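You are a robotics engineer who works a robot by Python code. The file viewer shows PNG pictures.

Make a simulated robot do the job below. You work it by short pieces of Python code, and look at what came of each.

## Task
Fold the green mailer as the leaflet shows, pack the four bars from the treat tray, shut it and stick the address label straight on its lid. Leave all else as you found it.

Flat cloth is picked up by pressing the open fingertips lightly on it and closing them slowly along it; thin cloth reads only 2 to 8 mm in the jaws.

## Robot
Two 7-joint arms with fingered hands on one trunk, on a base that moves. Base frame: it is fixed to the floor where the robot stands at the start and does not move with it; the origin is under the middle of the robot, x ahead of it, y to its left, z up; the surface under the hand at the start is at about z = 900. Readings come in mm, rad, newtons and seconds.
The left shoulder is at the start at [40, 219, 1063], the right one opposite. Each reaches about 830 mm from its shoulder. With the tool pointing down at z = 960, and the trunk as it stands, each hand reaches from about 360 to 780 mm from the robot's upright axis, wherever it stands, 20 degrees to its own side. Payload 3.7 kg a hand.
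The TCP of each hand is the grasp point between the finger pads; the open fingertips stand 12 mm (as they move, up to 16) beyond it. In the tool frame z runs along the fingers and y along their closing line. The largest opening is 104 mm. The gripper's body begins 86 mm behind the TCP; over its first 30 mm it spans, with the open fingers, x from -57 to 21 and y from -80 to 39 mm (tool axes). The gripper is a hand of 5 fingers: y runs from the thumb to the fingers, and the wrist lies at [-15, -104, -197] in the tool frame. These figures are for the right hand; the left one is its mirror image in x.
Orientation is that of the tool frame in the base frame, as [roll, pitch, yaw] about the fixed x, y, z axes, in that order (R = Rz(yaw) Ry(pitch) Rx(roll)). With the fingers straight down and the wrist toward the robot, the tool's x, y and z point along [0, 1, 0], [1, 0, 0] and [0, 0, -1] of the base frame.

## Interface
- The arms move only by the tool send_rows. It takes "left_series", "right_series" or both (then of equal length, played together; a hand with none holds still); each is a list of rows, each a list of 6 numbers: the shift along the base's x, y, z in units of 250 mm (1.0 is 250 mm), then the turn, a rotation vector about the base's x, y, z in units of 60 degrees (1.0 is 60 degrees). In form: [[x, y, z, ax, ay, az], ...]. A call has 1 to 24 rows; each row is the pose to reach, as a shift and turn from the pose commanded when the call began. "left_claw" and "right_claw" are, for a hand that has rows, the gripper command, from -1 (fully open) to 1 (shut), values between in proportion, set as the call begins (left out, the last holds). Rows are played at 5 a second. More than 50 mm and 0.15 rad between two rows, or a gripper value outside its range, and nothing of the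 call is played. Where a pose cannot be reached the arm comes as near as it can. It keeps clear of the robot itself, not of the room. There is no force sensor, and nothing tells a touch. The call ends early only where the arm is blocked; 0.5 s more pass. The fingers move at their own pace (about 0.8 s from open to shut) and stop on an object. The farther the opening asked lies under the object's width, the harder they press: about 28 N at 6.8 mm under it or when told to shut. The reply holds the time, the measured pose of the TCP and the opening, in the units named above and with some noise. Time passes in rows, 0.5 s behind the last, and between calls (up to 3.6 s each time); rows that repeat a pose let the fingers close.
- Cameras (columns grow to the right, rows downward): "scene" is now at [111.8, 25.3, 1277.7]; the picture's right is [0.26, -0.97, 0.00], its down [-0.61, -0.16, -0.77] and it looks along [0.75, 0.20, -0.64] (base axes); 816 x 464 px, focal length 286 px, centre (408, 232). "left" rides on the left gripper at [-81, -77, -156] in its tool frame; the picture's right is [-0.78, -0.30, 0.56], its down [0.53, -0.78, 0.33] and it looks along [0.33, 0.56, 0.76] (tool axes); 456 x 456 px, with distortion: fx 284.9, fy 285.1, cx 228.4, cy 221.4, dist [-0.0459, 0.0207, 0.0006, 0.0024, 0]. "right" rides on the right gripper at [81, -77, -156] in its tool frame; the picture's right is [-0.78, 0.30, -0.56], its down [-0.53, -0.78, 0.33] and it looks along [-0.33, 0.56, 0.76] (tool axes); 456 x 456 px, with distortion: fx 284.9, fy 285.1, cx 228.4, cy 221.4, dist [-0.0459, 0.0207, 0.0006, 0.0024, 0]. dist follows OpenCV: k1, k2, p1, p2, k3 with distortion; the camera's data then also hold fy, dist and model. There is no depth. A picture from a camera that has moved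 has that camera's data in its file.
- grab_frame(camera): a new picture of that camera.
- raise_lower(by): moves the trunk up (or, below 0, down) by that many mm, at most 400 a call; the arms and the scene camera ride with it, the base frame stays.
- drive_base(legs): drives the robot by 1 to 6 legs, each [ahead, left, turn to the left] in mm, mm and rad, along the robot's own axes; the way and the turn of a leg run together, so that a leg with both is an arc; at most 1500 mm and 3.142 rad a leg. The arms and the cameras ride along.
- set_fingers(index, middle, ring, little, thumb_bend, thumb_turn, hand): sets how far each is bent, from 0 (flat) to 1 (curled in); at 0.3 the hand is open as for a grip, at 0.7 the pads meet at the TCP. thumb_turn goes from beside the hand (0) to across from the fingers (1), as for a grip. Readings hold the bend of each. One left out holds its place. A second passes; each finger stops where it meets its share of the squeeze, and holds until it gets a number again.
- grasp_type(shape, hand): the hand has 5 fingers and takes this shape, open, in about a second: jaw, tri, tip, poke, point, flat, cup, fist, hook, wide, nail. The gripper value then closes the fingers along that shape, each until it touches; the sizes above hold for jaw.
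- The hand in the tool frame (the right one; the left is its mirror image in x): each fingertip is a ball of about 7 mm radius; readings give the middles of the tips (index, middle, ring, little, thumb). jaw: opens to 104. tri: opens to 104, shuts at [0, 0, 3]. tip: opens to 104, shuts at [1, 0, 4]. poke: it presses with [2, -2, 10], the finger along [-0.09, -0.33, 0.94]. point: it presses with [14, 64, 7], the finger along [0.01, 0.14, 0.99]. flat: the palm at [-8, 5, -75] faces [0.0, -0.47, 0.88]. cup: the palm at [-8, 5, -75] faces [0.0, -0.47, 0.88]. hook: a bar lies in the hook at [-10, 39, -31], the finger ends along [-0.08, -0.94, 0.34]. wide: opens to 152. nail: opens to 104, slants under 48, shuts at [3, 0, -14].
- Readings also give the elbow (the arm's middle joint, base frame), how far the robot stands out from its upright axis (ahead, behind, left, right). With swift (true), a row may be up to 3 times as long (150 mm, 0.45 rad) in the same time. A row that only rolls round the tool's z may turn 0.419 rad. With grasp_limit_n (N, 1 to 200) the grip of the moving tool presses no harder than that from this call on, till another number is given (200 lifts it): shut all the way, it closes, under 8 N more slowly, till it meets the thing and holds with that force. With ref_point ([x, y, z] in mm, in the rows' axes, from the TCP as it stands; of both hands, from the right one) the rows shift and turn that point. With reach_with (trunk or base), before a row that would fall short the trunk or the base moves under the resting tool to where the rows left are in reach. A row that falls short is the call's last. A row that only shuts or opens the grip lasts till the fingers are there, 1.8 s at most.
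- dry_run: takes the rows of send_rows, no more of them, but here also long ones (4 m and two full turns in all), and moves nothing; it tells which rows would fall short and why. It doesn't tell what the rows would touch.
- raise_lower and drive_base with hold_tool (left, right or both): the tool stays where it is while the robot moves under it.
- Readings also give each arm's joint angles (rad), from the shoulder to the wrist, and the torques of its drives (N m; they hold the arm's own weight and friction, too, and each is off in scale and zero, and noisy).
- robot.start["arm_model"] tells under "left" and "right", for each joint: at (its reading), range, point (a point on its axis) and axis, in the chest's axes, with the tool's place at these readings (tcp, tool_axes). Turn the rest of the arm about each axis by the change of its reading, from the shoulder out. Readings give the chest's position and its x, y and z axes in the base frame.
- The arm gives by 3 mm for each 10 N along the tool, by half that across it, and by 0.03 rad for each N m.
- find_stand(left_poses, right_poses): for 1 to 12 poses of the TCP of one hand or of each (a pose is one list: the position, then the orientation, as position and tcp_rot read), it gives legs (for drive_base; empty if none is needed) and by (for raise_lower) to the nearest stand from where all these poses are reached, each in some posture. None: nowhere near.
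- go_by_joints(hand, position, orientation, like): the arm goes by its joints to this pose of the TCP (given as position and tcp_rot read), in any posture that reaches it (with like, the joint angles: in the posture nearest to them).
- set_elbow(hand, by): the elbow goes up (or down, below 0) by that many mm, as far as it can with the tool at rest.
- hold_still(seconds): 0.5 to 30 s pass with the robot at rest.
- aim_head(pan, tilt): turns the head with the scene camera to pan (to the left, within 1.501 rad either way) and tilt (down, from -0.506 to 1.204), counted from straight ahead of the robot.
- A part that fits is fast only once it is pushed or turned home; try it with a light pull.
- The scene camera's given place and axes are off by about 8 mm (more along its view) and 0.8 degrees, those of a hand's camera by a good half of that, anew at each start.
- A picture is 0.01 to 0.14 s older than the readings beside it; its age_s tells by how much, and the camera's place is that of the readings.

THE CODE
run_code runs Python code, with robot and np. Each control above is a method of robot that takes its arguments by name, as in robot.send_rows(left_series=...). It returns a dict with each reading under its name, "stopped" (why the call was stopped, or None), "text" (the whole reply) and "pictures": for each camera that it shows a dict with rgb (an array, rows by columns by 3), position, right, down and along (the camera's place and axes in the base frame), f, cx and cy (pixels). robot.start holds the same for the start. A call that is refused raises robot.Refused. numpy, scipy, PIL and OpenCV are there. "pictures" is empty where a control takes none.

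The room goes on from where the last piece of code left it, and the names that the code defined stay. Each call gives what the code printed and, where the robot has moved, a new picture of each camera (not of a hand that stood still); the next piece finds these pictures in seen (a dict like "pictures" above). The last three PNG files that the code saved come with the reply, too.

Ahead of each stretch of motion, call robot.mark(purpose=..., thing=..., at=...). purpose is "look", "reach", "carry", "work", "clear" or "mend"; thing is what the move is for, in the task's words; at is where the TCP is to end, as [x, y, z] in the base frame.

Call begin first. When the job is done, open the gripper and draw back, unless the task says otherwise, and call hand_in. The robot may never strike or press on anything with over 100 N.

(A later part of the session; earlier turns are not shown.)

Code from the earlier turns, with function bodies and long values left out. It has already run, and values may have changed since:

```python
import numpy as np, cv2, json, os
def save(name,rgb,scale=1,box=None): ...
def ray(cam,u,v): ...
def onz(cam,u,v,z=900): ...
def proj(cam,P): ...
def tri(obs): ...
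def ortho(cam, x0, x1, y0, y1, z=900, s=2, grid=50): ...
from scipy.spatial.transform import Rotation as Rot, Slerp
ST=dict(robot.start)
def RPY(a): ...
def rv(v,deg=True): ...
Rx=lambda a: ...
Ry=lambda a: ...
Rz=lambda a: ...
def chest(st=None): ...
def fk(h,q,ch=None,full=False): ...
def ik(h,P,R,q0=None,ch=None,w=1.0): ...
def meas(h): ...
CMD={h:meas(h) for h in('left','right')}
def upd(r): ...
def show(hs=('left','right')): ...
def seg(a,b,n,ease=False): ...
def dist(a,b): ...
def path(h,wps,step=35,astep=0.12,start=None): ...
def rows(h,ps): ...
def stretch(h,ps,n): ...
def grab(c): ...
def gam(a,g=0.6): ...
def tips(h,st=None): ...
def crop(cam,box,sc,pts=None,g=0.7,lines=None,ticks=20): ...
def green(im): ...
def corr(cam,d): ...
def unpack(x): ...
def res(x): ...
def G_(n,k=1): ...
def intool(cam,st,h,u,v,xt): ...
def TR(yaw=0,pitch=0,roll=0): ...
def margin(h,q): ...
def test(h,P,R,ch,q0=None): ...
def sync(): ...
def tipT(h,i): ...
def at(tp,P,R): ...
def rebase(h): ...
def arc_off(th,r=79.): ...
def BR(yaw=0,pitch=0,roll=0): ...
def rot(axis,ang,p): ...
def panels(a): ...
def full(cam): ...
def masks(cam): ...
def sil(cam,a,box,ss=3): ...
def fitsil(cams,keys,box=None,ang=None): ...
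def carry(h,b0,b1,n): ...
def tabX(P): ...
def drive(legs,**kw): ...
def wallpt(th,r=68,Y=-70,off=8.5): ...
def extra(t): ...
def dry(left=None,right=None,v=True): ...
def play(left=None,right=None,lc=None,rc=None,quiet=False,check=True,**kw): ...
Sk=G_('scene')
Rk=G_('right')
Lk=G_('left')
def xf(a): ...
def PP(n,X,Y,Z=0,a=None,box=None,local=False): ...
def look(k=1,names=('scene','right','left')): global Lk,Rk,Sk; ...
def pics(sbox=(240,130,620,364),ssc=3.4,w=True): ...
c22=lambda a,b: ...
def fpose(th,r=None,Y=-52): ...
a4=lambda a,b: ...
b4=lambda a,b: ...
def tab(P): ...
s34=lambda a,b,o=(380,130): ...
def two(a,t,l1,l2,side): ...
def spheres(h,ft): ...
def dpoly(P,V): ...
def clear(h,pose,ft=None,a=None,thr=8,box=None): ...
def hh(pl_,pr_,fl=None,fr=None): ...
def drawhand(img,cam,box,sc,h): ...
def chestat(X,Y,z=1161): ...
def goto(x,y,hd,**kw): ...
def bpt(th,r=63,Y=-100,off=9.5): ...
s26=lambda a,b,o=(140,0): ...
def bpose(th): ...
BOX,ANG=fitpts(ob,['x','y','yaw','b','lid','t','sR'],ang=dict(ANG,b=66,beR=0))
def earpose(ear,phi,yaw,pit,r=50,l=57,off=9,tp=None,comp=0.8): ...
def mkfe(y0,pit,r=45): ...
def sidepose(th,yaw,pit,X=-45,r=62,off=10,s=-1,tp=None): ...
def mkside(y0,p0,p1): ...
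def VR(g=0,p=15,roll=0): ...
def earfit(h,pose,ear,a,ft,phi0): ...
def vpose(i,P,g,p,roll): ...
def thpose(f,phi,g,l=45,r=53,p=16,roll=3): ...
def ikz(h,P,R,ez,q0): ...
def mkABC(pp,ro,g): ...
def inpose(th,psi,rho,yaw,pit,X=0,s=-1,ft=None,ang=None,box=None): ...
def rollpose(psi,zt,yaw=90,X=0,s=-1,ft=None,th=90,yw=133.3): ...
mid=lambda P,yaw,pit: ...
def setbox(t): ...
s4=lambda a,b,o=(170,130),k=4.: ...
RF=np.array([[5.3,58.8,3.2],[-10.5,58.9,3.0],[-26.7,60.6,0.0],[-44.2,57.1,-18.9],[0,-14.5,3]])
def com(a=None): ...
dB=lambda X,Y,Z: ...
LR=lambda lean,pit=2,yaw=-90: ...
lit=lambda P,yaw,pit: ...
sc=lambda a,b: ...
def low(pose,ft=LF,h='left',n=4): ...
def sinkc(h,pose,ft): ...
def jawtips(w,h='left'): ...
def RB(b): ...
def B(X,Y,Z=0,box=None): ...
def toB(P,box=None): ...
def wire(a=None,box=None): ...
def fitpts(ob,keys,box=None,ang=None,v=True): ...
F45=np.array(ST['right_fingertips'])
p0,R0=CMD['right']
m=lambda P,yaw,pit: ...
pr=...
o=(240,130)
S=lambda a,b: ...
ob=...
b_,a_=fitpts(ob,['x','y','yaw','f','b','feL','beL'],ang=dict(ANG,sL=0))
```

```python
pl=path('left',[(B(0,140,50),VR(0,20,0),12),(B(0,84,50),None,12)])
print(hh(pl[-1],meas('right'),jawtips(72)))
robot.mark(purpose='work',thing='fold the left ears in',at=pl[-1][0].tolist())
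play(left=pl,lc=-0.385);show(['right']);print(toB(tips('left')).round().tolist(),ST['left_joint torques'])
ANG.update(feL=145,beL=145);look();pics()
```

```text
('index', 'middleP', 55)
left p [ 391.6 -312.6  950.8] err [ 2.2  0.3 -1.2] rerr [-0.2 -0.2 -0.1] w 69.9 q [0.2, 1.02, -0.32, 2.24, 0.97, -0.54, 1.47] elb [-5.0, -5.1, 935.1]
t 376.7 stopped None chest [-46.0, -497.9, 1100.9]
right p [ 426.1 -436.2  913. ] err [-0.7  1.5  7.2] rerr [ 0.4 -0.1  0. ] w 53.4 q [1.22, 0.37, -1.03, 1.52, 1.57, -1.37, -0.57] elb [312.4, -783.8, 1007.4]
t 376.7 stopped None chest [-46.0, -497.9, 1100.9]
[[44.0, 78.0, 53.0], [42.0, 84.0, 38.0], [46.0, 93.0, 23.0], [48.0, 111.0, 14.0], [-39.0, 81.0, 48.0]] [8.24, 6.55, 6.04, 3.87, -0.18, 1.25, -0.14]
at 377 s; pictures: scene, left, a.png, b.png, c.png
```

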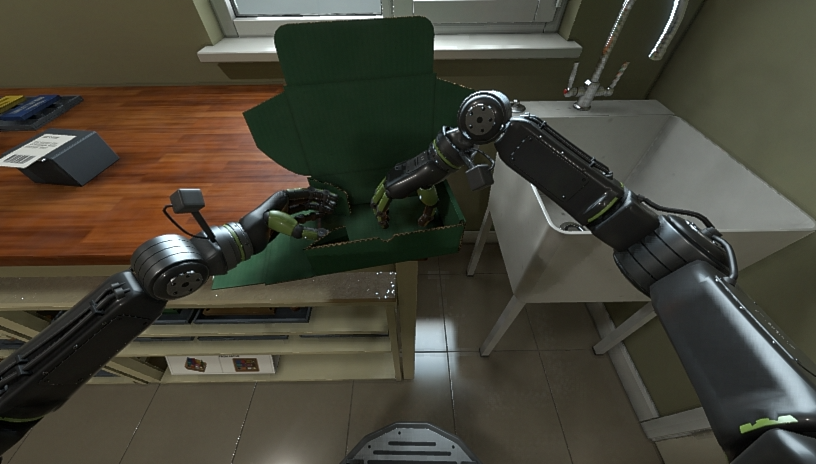

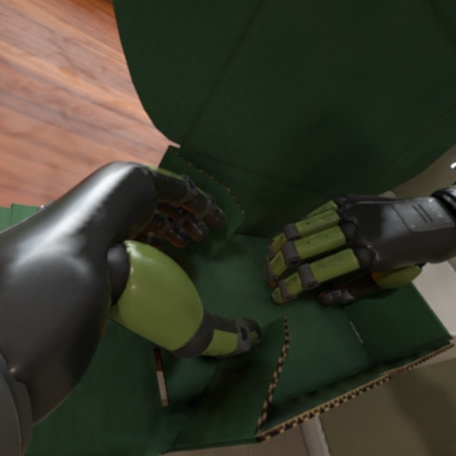

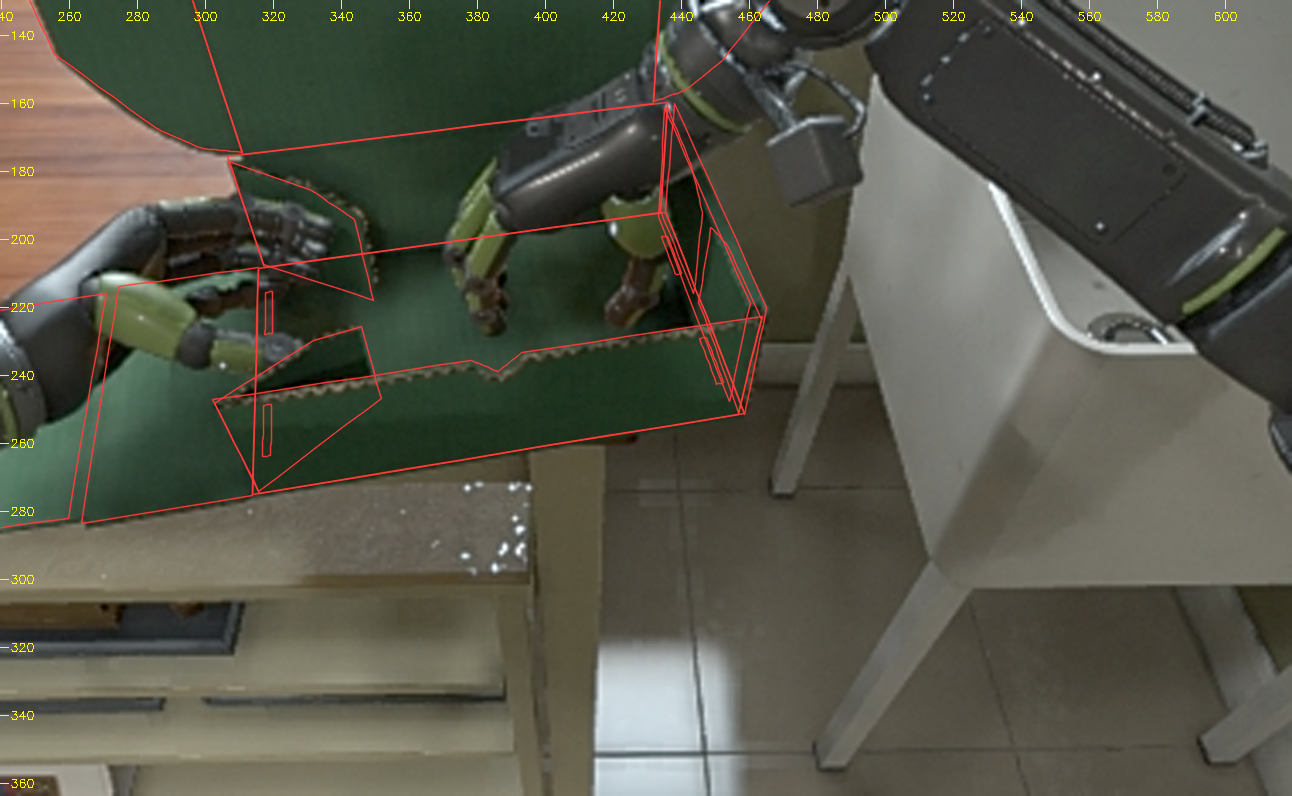

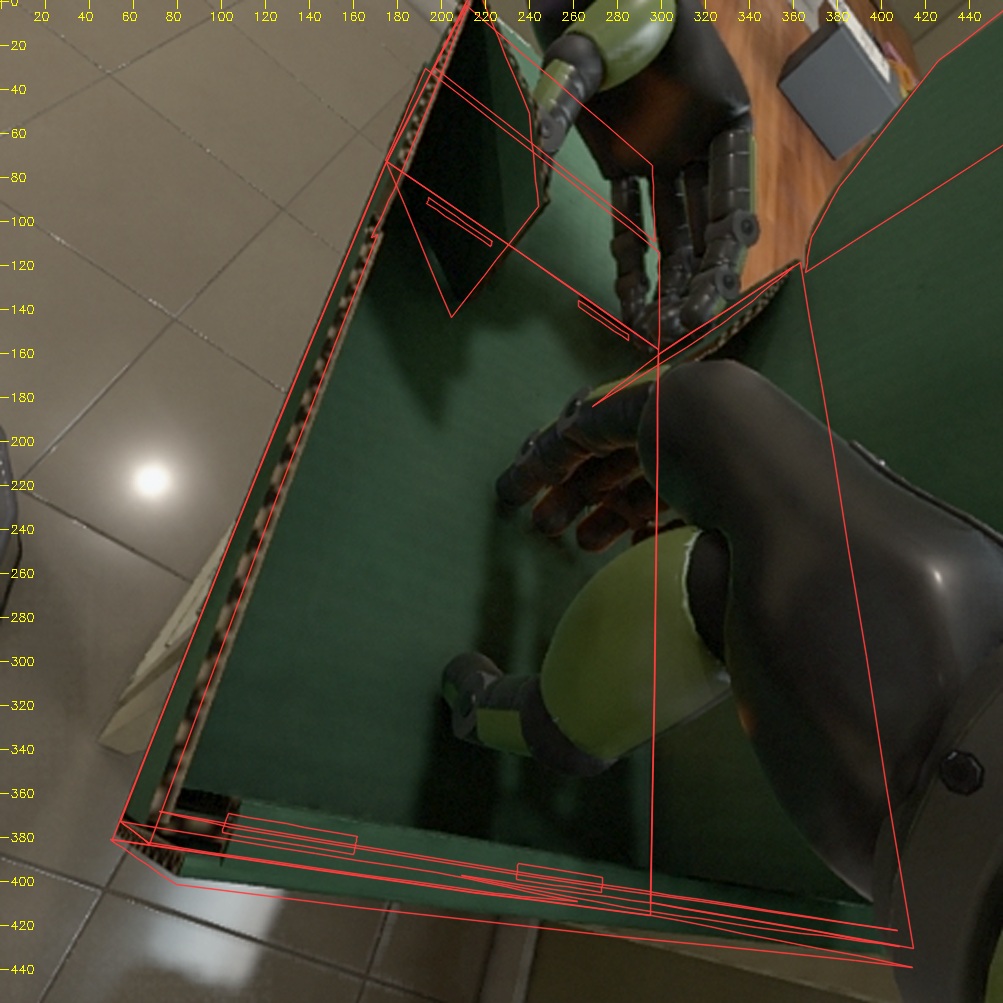

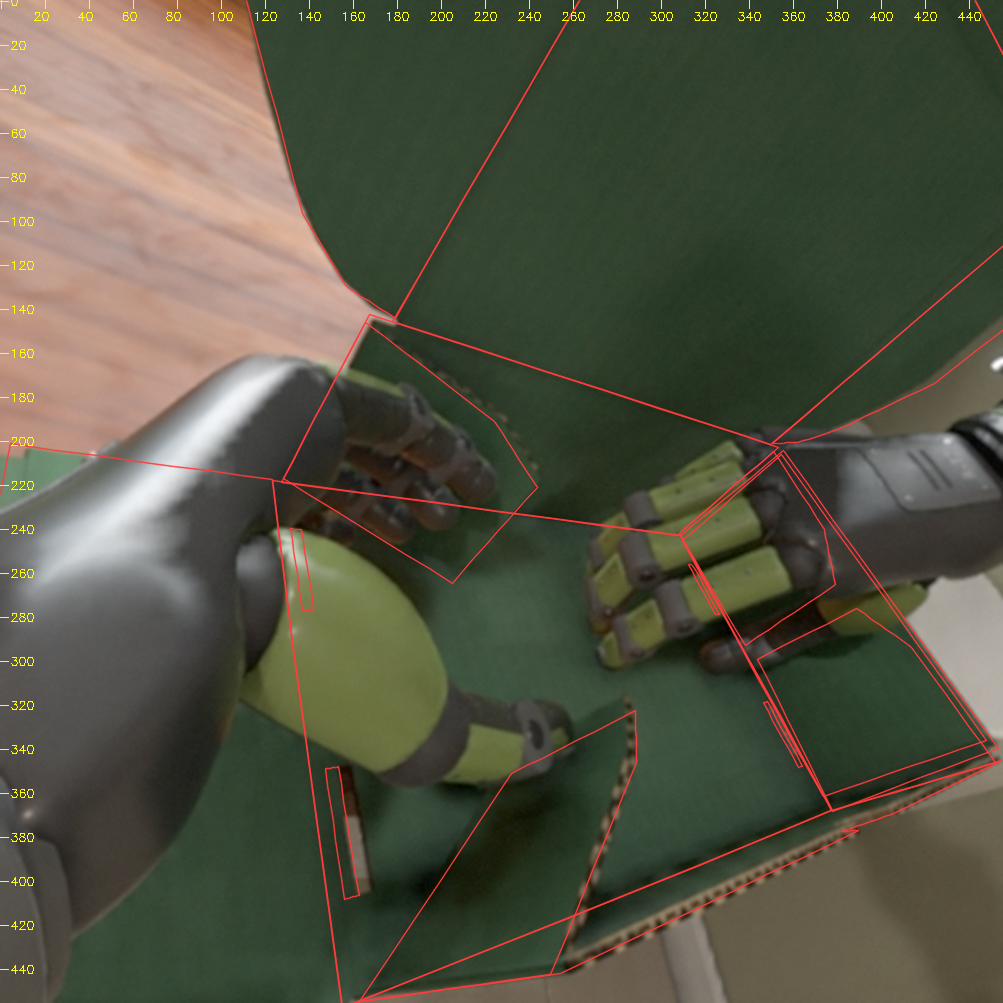

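```python
LFR=RF*np.array([-1,1,1])
ANG.update(feL=80,beL=80,sL=0,iL=0)
lm=lambda P,yaw,pit:at(LFR[1],B(*P),BR(yaw,pit))
pa=path('left',[(B(0,135,52),None,20),(B(-6,185,62),VR(0,22,0),25)])
W=[((-5,250,70),None,0),((-40,318,30),-58,54),((-48,312,-12),-55,58),((-47,292,-22),-55,58),((-45,266,-20),-55,58)]
Rm=Slerp([0,1],Rot.from_matrix([pa[-1][1],BR(-58,54)]))(0.5).as_matrix()
wp=[at(LFR[1],B(8,250,62),Rm)+(35,)]+[lm(*w)+(st,) for w,st in zip(W[1:],(35,25,18,15))]
pb=path('left',wp,start=pa[-1])
for ps in pb: print(toB(ps[0]+LFR@ps[1].T).round()[[1,4]].tolist(),clear('left',ps,LFR))
Q=[(6,0,58,-55,58,-44),(16,0,58,-57,60,-40),(27,0,58,-61,63,-32),(37,0,58,-66,65,-22),(48,2,57,-72,66,-12),(62,8,53,-78,67,-4),(76,16,48,-83,69,0)]
psL=[inpose(*q,s=1,ft=LFR) for q in Q]
RPL=[rollpose(*q,yaw=y,s=1,ft=LFR,yw=134) for q,y in zip([(28,62),(45,58),(60,56),(75,52),(90,47),(105,42),(120,37),(130,32)],(-86,-88,-90,-90,-90,-90,-90,-90))]
for p,a,*x in psL+RPL:
    a=dict(a,feL=89,beL=89);print(a['sL'],a['iL'],np.round(x,0),toB(p[0]+LFR@p[1].T).round()[[1,4]].tolist(),clear('left',p,LFR,a,thr=10),hh(p,meas('right'),LFR))
pc=path('left',[p[0]+(13,) for p in psL+RPL],start=pb[-1])
print(dry(left=pa+pb),dry(left=pa+pb+pc))
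```

```text
[[47.0, 197.0, 53.0], [-27.0, 195.0, 55.0]] 
[[41.0, 208.0, 55.0], [-33.0, 208.0, 50.0]] 
[[33.0, 219.0, 57.0], [-40.0, 221.0, 44.0]] 
[[26.0, 230.0, 59.0], [-46.0, 234.0, 39.0]] 
[[17.0, 240.0, 61.0], [-51.0, 247.0, 33.0]] 
[[8.0, 250.0, 62.0], [-57.0, 260.0, 28.0]] 
[[1.0, 262.0, 58.0], [-60.0, 275.0, 18.0]] 
[[-6.0, 273.0, 54.0], [-62.0, 290.0, 8.0]] thumb/iL:0
[[-14.0, 284.0, 49.0], [-65.0, 305.0, -1.0]] 
[[-22.0, 296.0, 43.0], [-67.0, 319.0, -11.0]] 
[[-31.0, 307.0, 37.0], [-69.0, 334.0, -20.0]] 
[[-40.0, 318.0, 30.0], [-72.0, 349.0, -29.0]] 
[[-44.0, 315.0, 9.0], [-75.0, 343.0, -52.0]] 
[[-48.0, 312.0, -12.0], [-79.0, 338.0, -74.0]] 
[[-47.0, 302.0, -17.0], [-78.0, 328.0, -79.0]] 
[[-47.0, 292.0, -22.0], [-78.0, 318.0, -84.0]] 
[[-46.0, 279.0, -21.0], [-77.0, 305.0, -83.0]] middle/iL:0 index/iL:5
[[-45.0, 266.0, -20.0], [-76.0, 292.0, -82.0]] middle/iL:-9 middleP/iL:1 indexP/iL:1 ring/iL:1 index/iL:2
6 0 [] [[-44.0, 268.0, 6.0], [-75.0, 294.0, -56.0]] middle/iL:-7 index/iL:-7 ring/iL:-4 indexP/iL:-4 little/iL:10 ('index', 'middleP', 247)
16 0 [] [[-40.0, 265.0, 31.0], [-69.0, 290.0, -33.0]] middle/iL:-7 index/iL:-3 indexP/iL:-2 ring/iL:-0 middleP/iL:9 ('index', 'middleP', 240)
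27 0 [] [[-32.0, 257.0, 57.0], [-57.0, 281.0, -8.0]] middle/iL:-3 index/iL:-2 ring/iL:3 indexP/iL:6 ('index', 'middleP', 230)
37 0 [] [[-22.0, 245.0, 79.0], [-44.0, 269.0, 13.0]] index/iL:-3 middle/iL:1 ring/iL:4 ('index', 'middleP', 220)
48 2 [] [[-12.0, 225.0, 102.0], [-31.0, 250.0, 35.0]] index/iL:-3 middle/iL:1 ring/iL:5 ('index', 'middleP', 204)
62 8 [] [[-4.0, 191.0, 123.0], [-20.0, 217.0, 55.0]] index/iL:-2 middle/iL:1 ring/iL:5 ('index', 'middleP', 179)
76 16 [] [[-0.0, 152.0, 132.0], [-14.0, 176.0, 63.0]] index/iL:-1 middle/iL:1 ring/iL:5 ('middle', 'middleP', 148)
90 28 [[46. 69.]] [[0.0, 109.0, 131.0], [-12.0, 134.0, 62.0]] index/iL:-0 middle/iL:1 thumb/sL:1 thumb/feL:4 ring/iL:5 ('index', 'palm', 109)
90 45 [[42. 61.]] [[-0.0, 98.0, 122.0], [-12.0, 134.0, 58.0]] index/iL:0 middle/iL:1 thumb/sL:1 thumb/feL:4 ring/iL:5 ('index', 'palm', 97)
90 60 [[42. 52.]] [[0.0, 89.0, 114.0], [-10.0, 134.0, 56.0]] index/iL:1 middle/iL:1 thumb/sL:1 thumb/feL:4 ring/iL:4 ('middle', 'palm', 86)
90 75 [[41. 45.]] [[-0.0, 83.0, 104.0], [-11.0, 134.0, 52.0]] index/iL:1 middle/iL:1 thumb/sL:1 thumb/feL:4 ring/iL:4 ('middle', 'middleP', 76)
90 90 [[42. 39.]] [[0.0, 77.0, 93.0], [-10.0, 134.0, 47.0]] index/iL:1 middle/iL:1 thumb/sL:1 thumb/feL:4 ring/iL:4 ('middle', 'middleP', 66)
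90 105 [[47. 32.]] [[-0.0, 71.0, 80.0], [-11.0, 134.0, 42.0]] index/iL:1 middle/iL:1 thumb/sL:1 thumb/feL:4 ring/iL:4 ('ring', 'middleP', 54)
90 120 [[56. 21.]] [[-0.0, 65.0, 63.0], [-11.0, 134.0, 37.0]] index/iL:1 middle/iL:1 thumb/sL:1 thumb/feL:4 ring/iL:4 ('ring', 'middleP', 41)
90 130 [[65. 12.]] [[-0.0, 62.0, 48.0], [-11.0, 134.0, 32.0]] index/iL:1 middle/iL:1 thumb/sL:1 thumb/feL:4 ring/iL:4 ('ring', 'middleP', 34)
every row is in reach
every row is in reach
True True
at 377 s; pictures: scene
```

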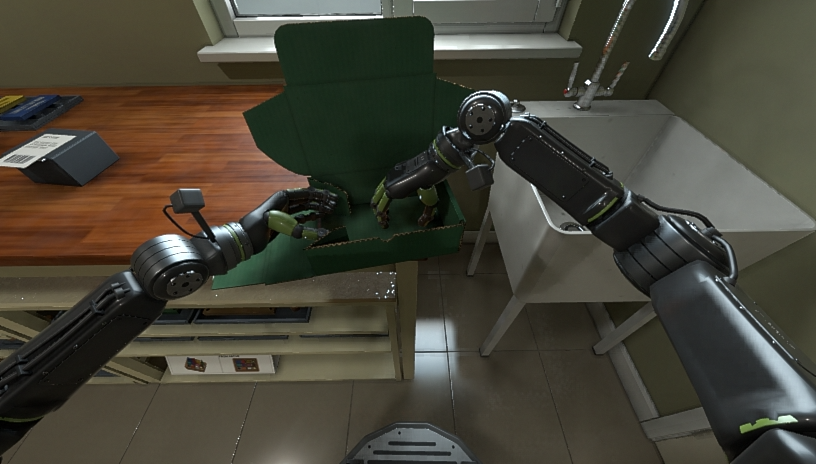

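```python
robot.mark(purpose='clear',thing='left ears of the green mailer',at=pa[-1][0].tolist())
play(left=pa,quiet=True)
upd(robot.set_fingers(index=0.3,middle=0.3,ring=0.3,little=0.3,thumb_bend=0.64,thumb_turn=1.0,hand='left'))
print(np.array(ST['left_fingertips']).round(1).tolist())
W=[((-40,322,36),-58,54),((-48,316,-14),-55,58),((-47,294,-28),-55,58),((-45,270,-26),-55,58)]
wp=[at(LFR[1],B(10,262,74),Rm)+(35,)]+[lm(*w)+(st,) for w,st in zip(W,(35,25,18,15))]
pb=path('left',wp)
print([clear('left',ps,LFR) for ps in pb])
robot.mark(purpose='reach',thing='left side wall of the green mailer',at=pb[-1][0].tolist())
play(left=pb);print(np.array(ST['left_fingertips']).round(1).tolist())
look();pics(sbox=(150,130,530,364))
```

```text
[[-5.6, 56.5, 4.5], [10.6, 59.9, 4.0], [27.9, 58.6, 0.4], [42.9, 56.7, -19.4], [0.4, -16.4, 3.1]]
['', '', '', '', '', '', '', '', '', '', '', '', '', '', '', '', '', 'middle/iL:6', 'middle/iL:-3 middleP/iL:1 indexP/iL:7 index/iL:8']
left p [ 257.6 -140.1  826.6] err [ 1.9 -2.  -1. ] rerr [-0.   0.1  0. ] w 55.8 q [-0.33, 0.26, 0.75, 1.84, 2.04, -1.36, -1.41] elb [-123.4, -193.7, 809.4]
t 384.5 stopped None chest [-46.7, -499.9, 1103.5]
[[-4.8, 55.0, 3.4], [10.7, 58.8, 3.7], [27.9, 58.6, 0.4], [42.9, 56.7, -19.4], [0.4, -16.4, 3.1]]
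at 384 s; pictures: scene, left, a.png, b.png, c.png
```

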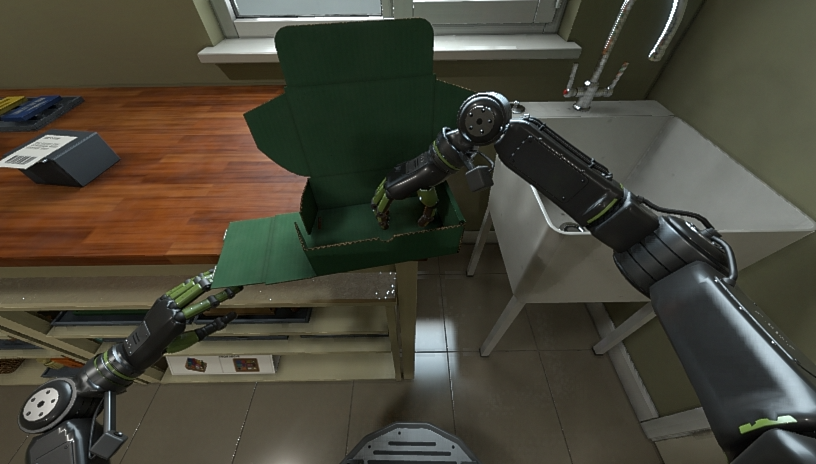

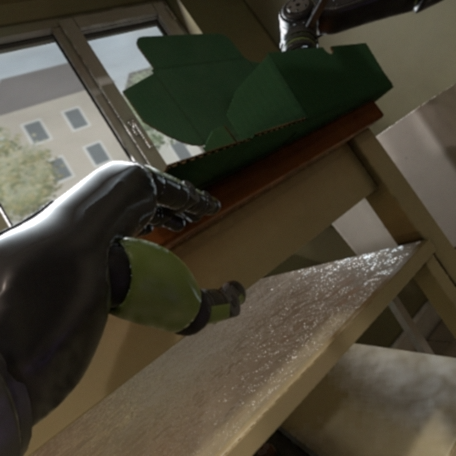

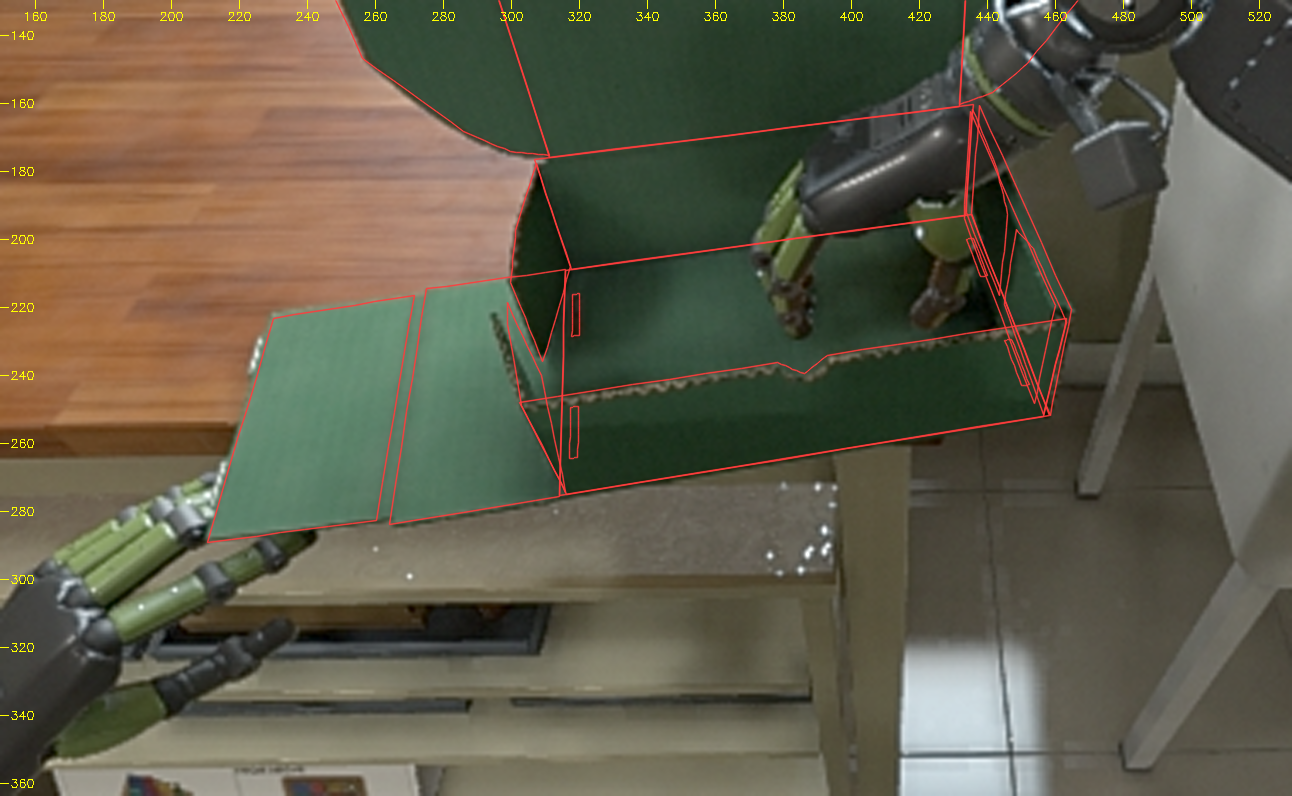

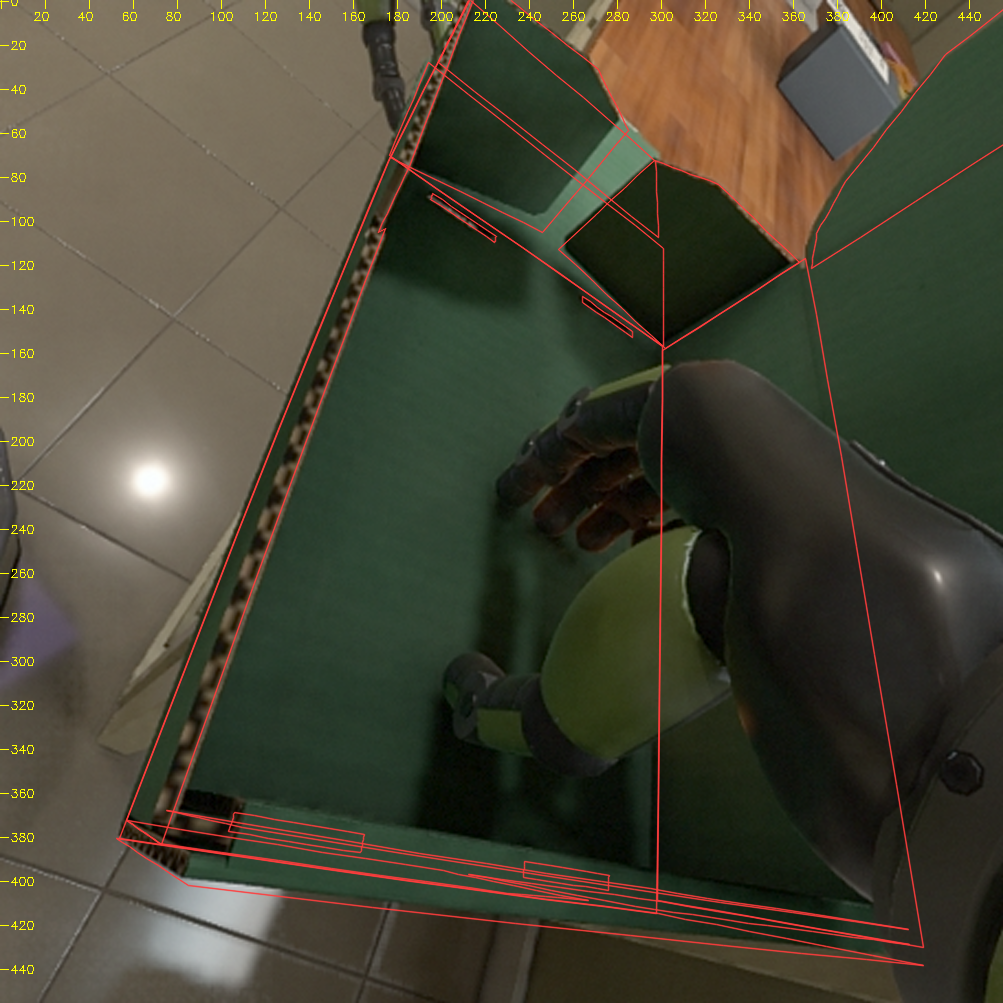

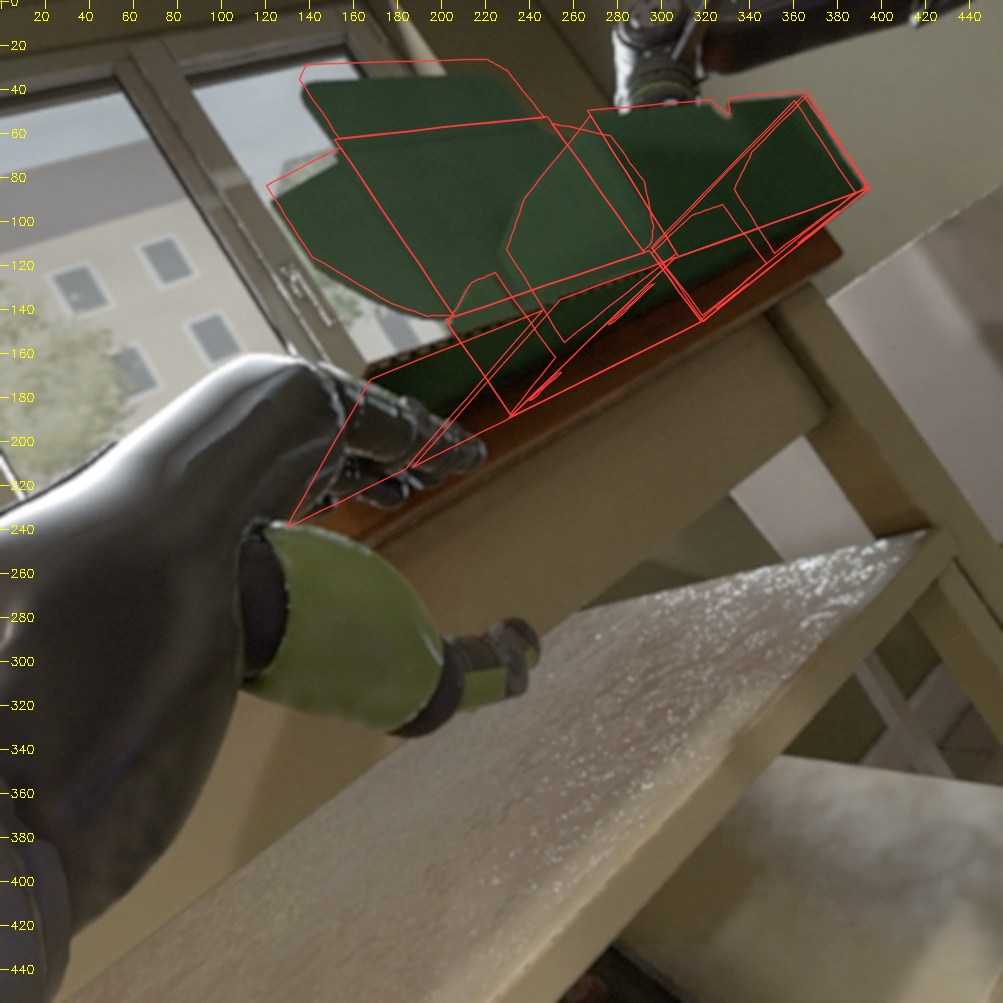

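```python
pc=path('left',[p[0]+(13,) for p in psL[:6]])
robot.mark(purpose='work',thing='fold the left side wall up',at=pc[-1][0].tolist())
play(left=pc);show(['right'])
ANG.update(sL=62,iL=8,feL=85,beL=86)
look();pics(sbox=(150,100,530,334))
```

```text
left p [ 332.9 -197.6  972.4] err [ 2.4 -2.1  0.7] rerr [0.  0.  0.1] w 62.4 q [0.09, 0.49, 0.46, 1.79, 2.19, -1.38, -1.1] elb [-1.6, -115.2, 830.8]
t 388.6 stopped None chest [-46.0, -499.5, 1103.0]
right p [ 426.8 -438.1  912.8] err [-0.  -0.4  7. ] rerr [0.5 0.1 0.2] w 53.8 q [1.22, 0.37, -1.03, 1.52, 1.57, -1.37, -0.58] elb [311.0, -783.4, 1008.6]
t 388.6 stopped None chest [-46.0, -499.5, 1103.0]
at 389 s; pictures: scene, left, a.png, b.png, c.png
```

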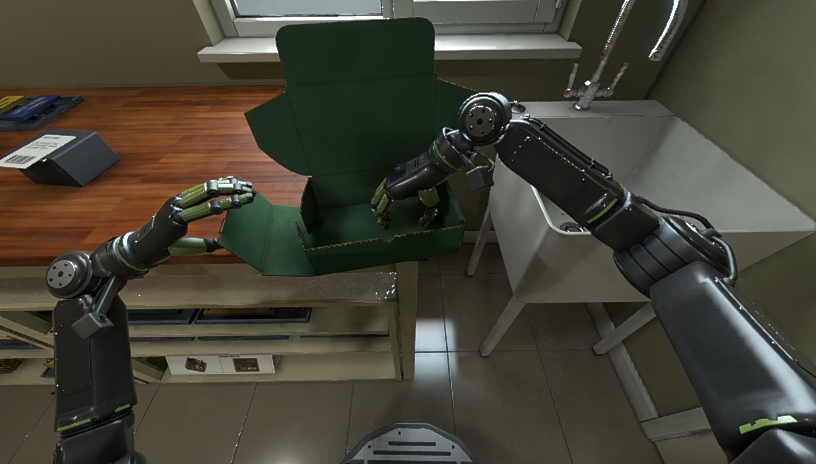

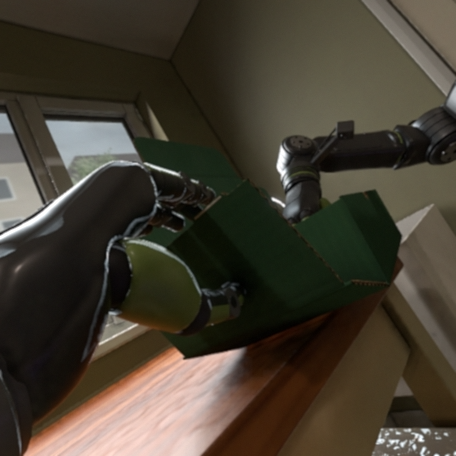

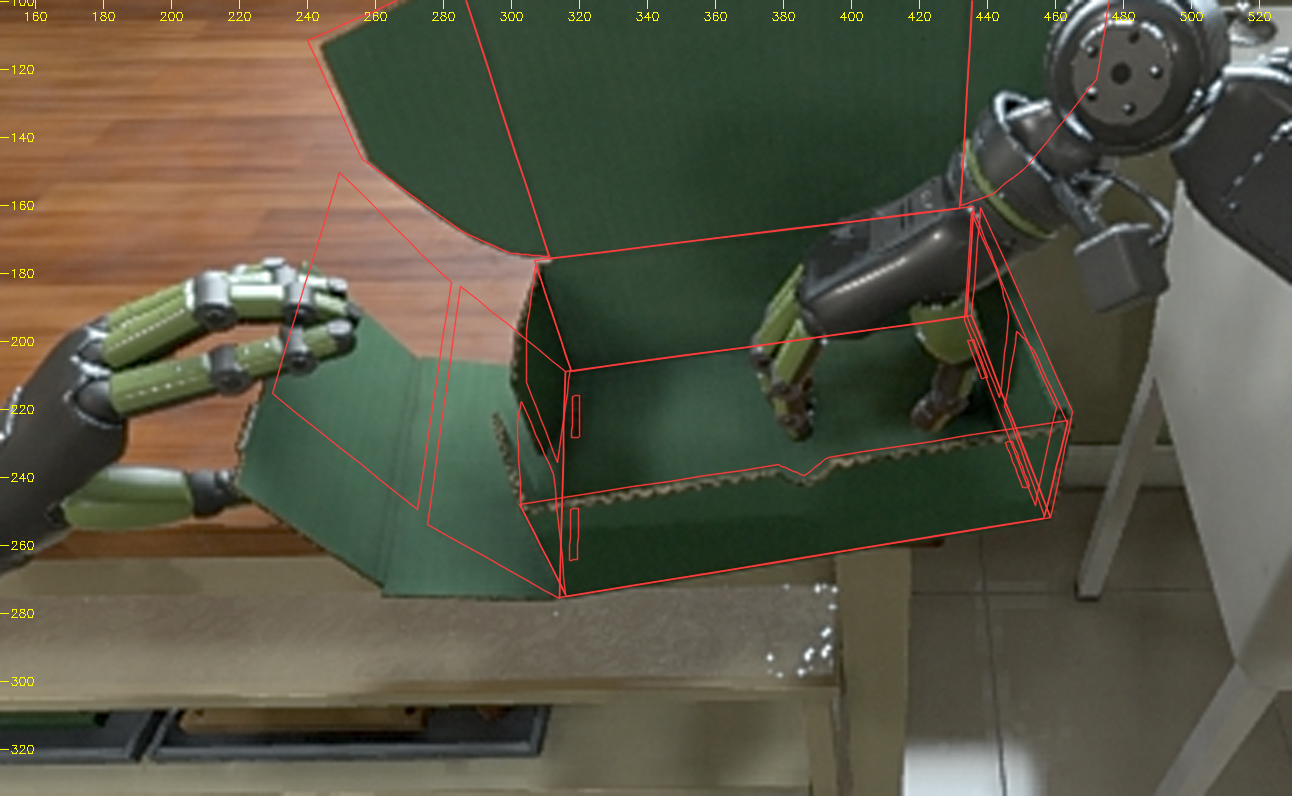

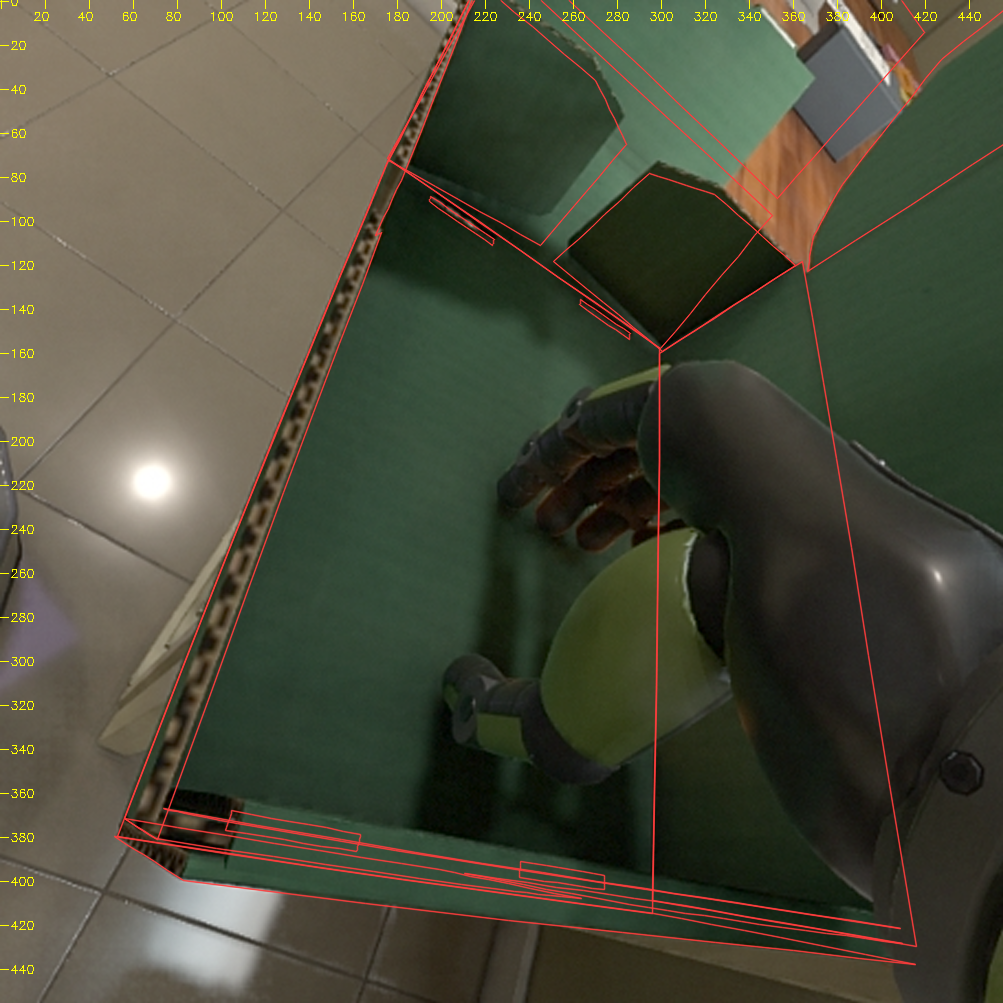

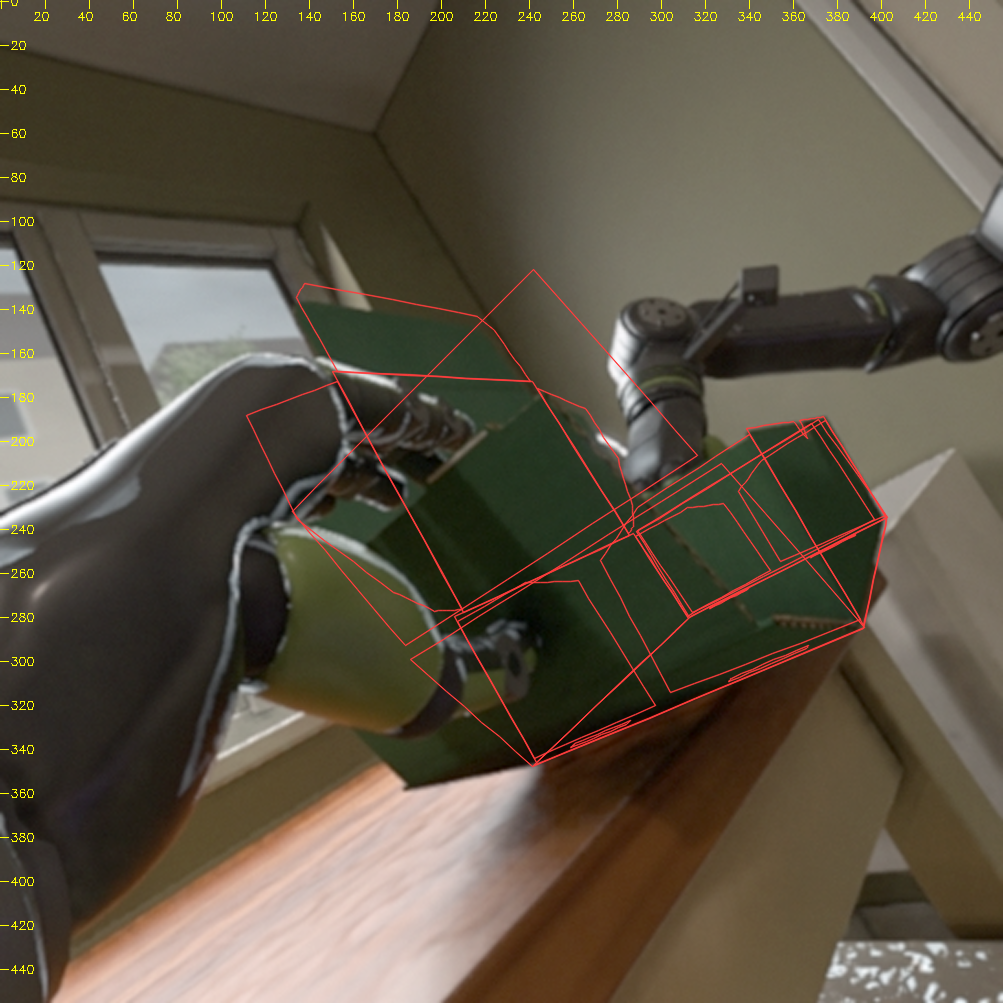

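```python
o=(150,100);S=lambda a,b:s34(a,b,o)
ob=[(Sk,'sL',-80.5,203.5,S(383,597)),(Sk,'sL',80.5,203.5,S(417,357)),(Sk,'iL',-73.5,286.5,S(233,487)),(Rk,'iL',73.5,286.5,c22(815,77)),(Lk,'sL',-80.5,203.5,c22(775,617)),(Lk,'sL',80.5,203.5,c22(406,790)),(Lk,'iL',-73.5,286.5,c22(548,395)),(Sk,'feL',-141,196,S(496,415)),(Rk,'feL',-141,196,c22(622,115)),(Rk,'beL',141,196,c22(660,162))]
b_,a_=fitpts(ob,['sL','iL','feL','beL'],ang=dict(ANG,sL=20,iL=55));ANG.update(a_)
A=dict(ANG,iL=32);ft=jawtips(100)
def ef(ps,ft,ear,A,h='left'):
    N,C,r_=spheres(h,ft);P=toB(ps[0]+C@ps[1].T);a=dict(A);best=None
    for phi in np.arange(179,20,-1.):
        a[ear]=phi;d=dpoly(P,panels(a)[ear])-r_-1;i=d.argmin()
        if d[i]<0:break
        best=phi
    return best,N[i]
for Y,Z,w in((148,52,100),(125,50,100),(100,48,100),(80,46,100),(66,46,100),(60,46,100),(60,46,92)):
    ps=(B(0,Y,Z),VR(0,68,0));ft=jawtips(w)
    print(Y,w,ef(ps,ft,'feL',A),ef(ps,ft,'beL',A),clear('left',ps,ft,dict(A,feL=179,beL=179),thr=8),hh(ps,meas('right'),ft))
ft=jawtips(100);p0,R0=CMD['left'];R1=VR(0,68,0)
sl=Slerp([0,1],Rot.from_matrix([R0,R1]))
print(toB(p0),np.degrees(dist((p0,R0),(p0,R1))[1]))
pl=path('left',[(B(-12,222,125),sl(0.12).as_matrix(),30),(B(-8,200,150),sl(0.5).as_matrix(),30),(B(-2,158,125),sl(0.9).as_matrix(),30),(B(0,148,95),R1,25),(B(0,148,52),R1,22)])
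for ps in pl: print(toB(ps[0]+ft@ps[1].T).round()[[1,4]].tolist(),clear('left',ps,ft,A))
pl2=path('left',[(B(0,100,48),None,14),(B(0,66,46),None,10)],start=pl[-1]);print(dry(left=pl+pl2))
```

```text
res [[-2.1, -1.1], [-0.0, -0.8], [-1.1, -1.5], [-0.3, 0.1], [1.7, 0.8], [-4.0, 0.6], [-0.1, -7.6], [-3.0, -1.3], [-0.3, 0.8], [-3.9, -0.4]]
{'c': array([ 415.4, -392.8,  902. ]), 'yaw': 18.027609911446575, 'roll': 0, 'pit': 0} {'sL': 20.2, 'iL': 52.9, 'feL': 72.4, 'beL': 78.4}
148 100 (np.float64(58.0), 'thumb') (np.float64(65.0), 'index')  ('index', 'middleP', 123)
125 100 (np.float64(103.0), 'thumb') (np.float64(116.0), 'index')  ('index', 'middleP', 101)
100 100 (np.float64(147.0), 'thumb') (np.float64(152.0), 'index')  ('index', 'middleP', 78)
80 100 (np.float64(160.0), 'thumb') (np.float64(162.0), 'index')  ('index', 'middleP', 60)
66 100 (np.float64(165.0), 'thumb') (np.float64(166.0), 'index')  ('index', 'middleP', 49)
60 100 (np.float64(166.0), 'thumb') (np.float64(167.0), 'index')  ('index', 'ringP', 44)
60 92 (np.float64(163.0), 'thumb') (np.float64(164.0), 'index')  ('index', 'middleP', 41)
[-19.6 213.9  69.7] 90.75685879942712
[[5.0, 194.0, 146.0], [-25.0, 239.0, 44.0]] 
[[14.0, 198.0, 171.0], [-26.0, 244.0, 73.0]] thumb/iL:-3
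[[19.0, 195.0, 173.0], [-30.0, 241.0, 79.0]] thumb/iL:-9
[[24.0, 192.0, 174.0], [-35.0, 237.0, 86.0]] thumb/iL:-2
[[29.0, 189.0, 174.0], [-39.0, 233.0, 92.0]] thumb/iL:5
[[34.0, 187.0, 175.0], [-43.0, 229.0, 100.0]] 
[[38.0, 185.0, 175.0], [-46.0, 225.0, 107.0]] 
[[42.0, 183.0, 175.0], [-50.0, 220.0, 115.0]] 
[[46.0, 179.0, 167.0], [-52.0, 211.0, 114.0]] 
[[49.0, 175.0, 158.0], [-55.0, 202.0, 115.0]] 
[[51.0, 171.0, 149.0], [-57.0, 192.0, 115.0]] 
[[54.0, 167.0, 140.0], [-58.0, 183.0, 115.0]] 
[[55.0, 164.0, 132.0], [-59.0, 173.0, 115.0]] 
[[56.0, 161.0, 123.0], [-59.0, 162.0, 116.0]] 
[[57.0, 159.0, 105.0], [-59.0, 155.0, 104.0]] 
[[57.0, 156.0, 87.0], [-58.0, 147.0, 93.0]] 
[[57.0, 156.0, 65.0], [-58.0, 147.0, 71.0]] index/beL:7
[[57.0, 156.0, 44.0], [-58.0, 147.0, 50.0]] index/beL:7
every row is in reach
True
at 389 s; pictures: scene
```

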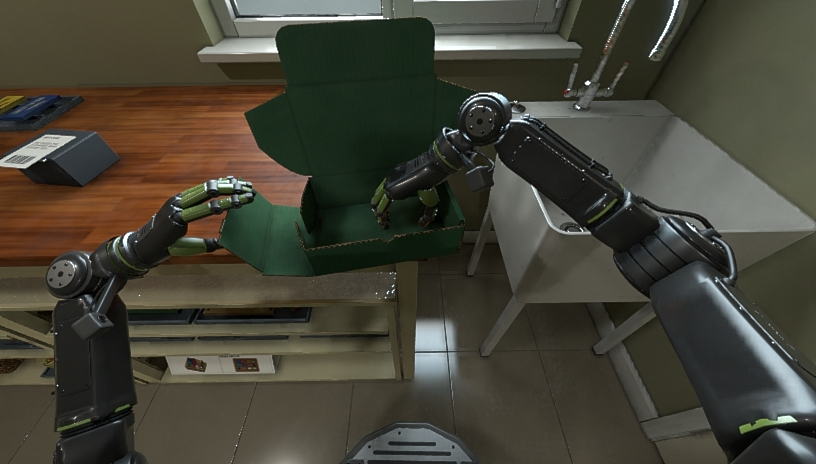

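```python
pl=path('left',[(B(-14,232,125),sl(0.15).as_matrix(),30),(B(-9,222,165),sl(0.5).as_matrix(),30),(B(-2,165,135),sl(0.9).as_matrix(),30),(B(0,148,98),R1,25),(B(0,146,52),R1,22)],astep=0.135)
print([clear('left',ps,ft,A) for ps in pl])
robot.mark(purpose='mend',thing='left ears of the green mailer',at=pl[-1][0].tolist())
play(left=pl,lc=-0.92);print(toB(tips('left')).round().tolist())
ANG.update(iL=32);look();pics(sbox=(150,100,530,334))
```

```text
['', 'thumb/iL:4', 'thumb/iL:-3', 'thumb/iL:-6', 'thumb/iL:6', '', '', '', '', '', '', '', '', '', 'index/beL:7', 'index/beL:6 thumb/feL:8', 'index/beL:5 thumb/feL:7']
left p [ 369.1 -256.   953.6] err [-1.1 -2.  -0.4] rerr [-0.2  0.1 -0.2] w 95.9 q [-0.55, 2.19, 0.46, 2.31, 1.07, -0.67, 1.85] elb [58.3, -13.7, 1256.9]
t 393.4 stopped None chest [-45.3, -500.0, 1105.4]
[[55.0, 137.0, 51.0], [55.0, 153.0, 44.0], [56.0, 170.0, 40.0], [54.0, 191.0, 53.0], [-60.0, 144.0, 50.0]]
at 393 s; pictures: scene, left, a.png, b.png, c.png
```

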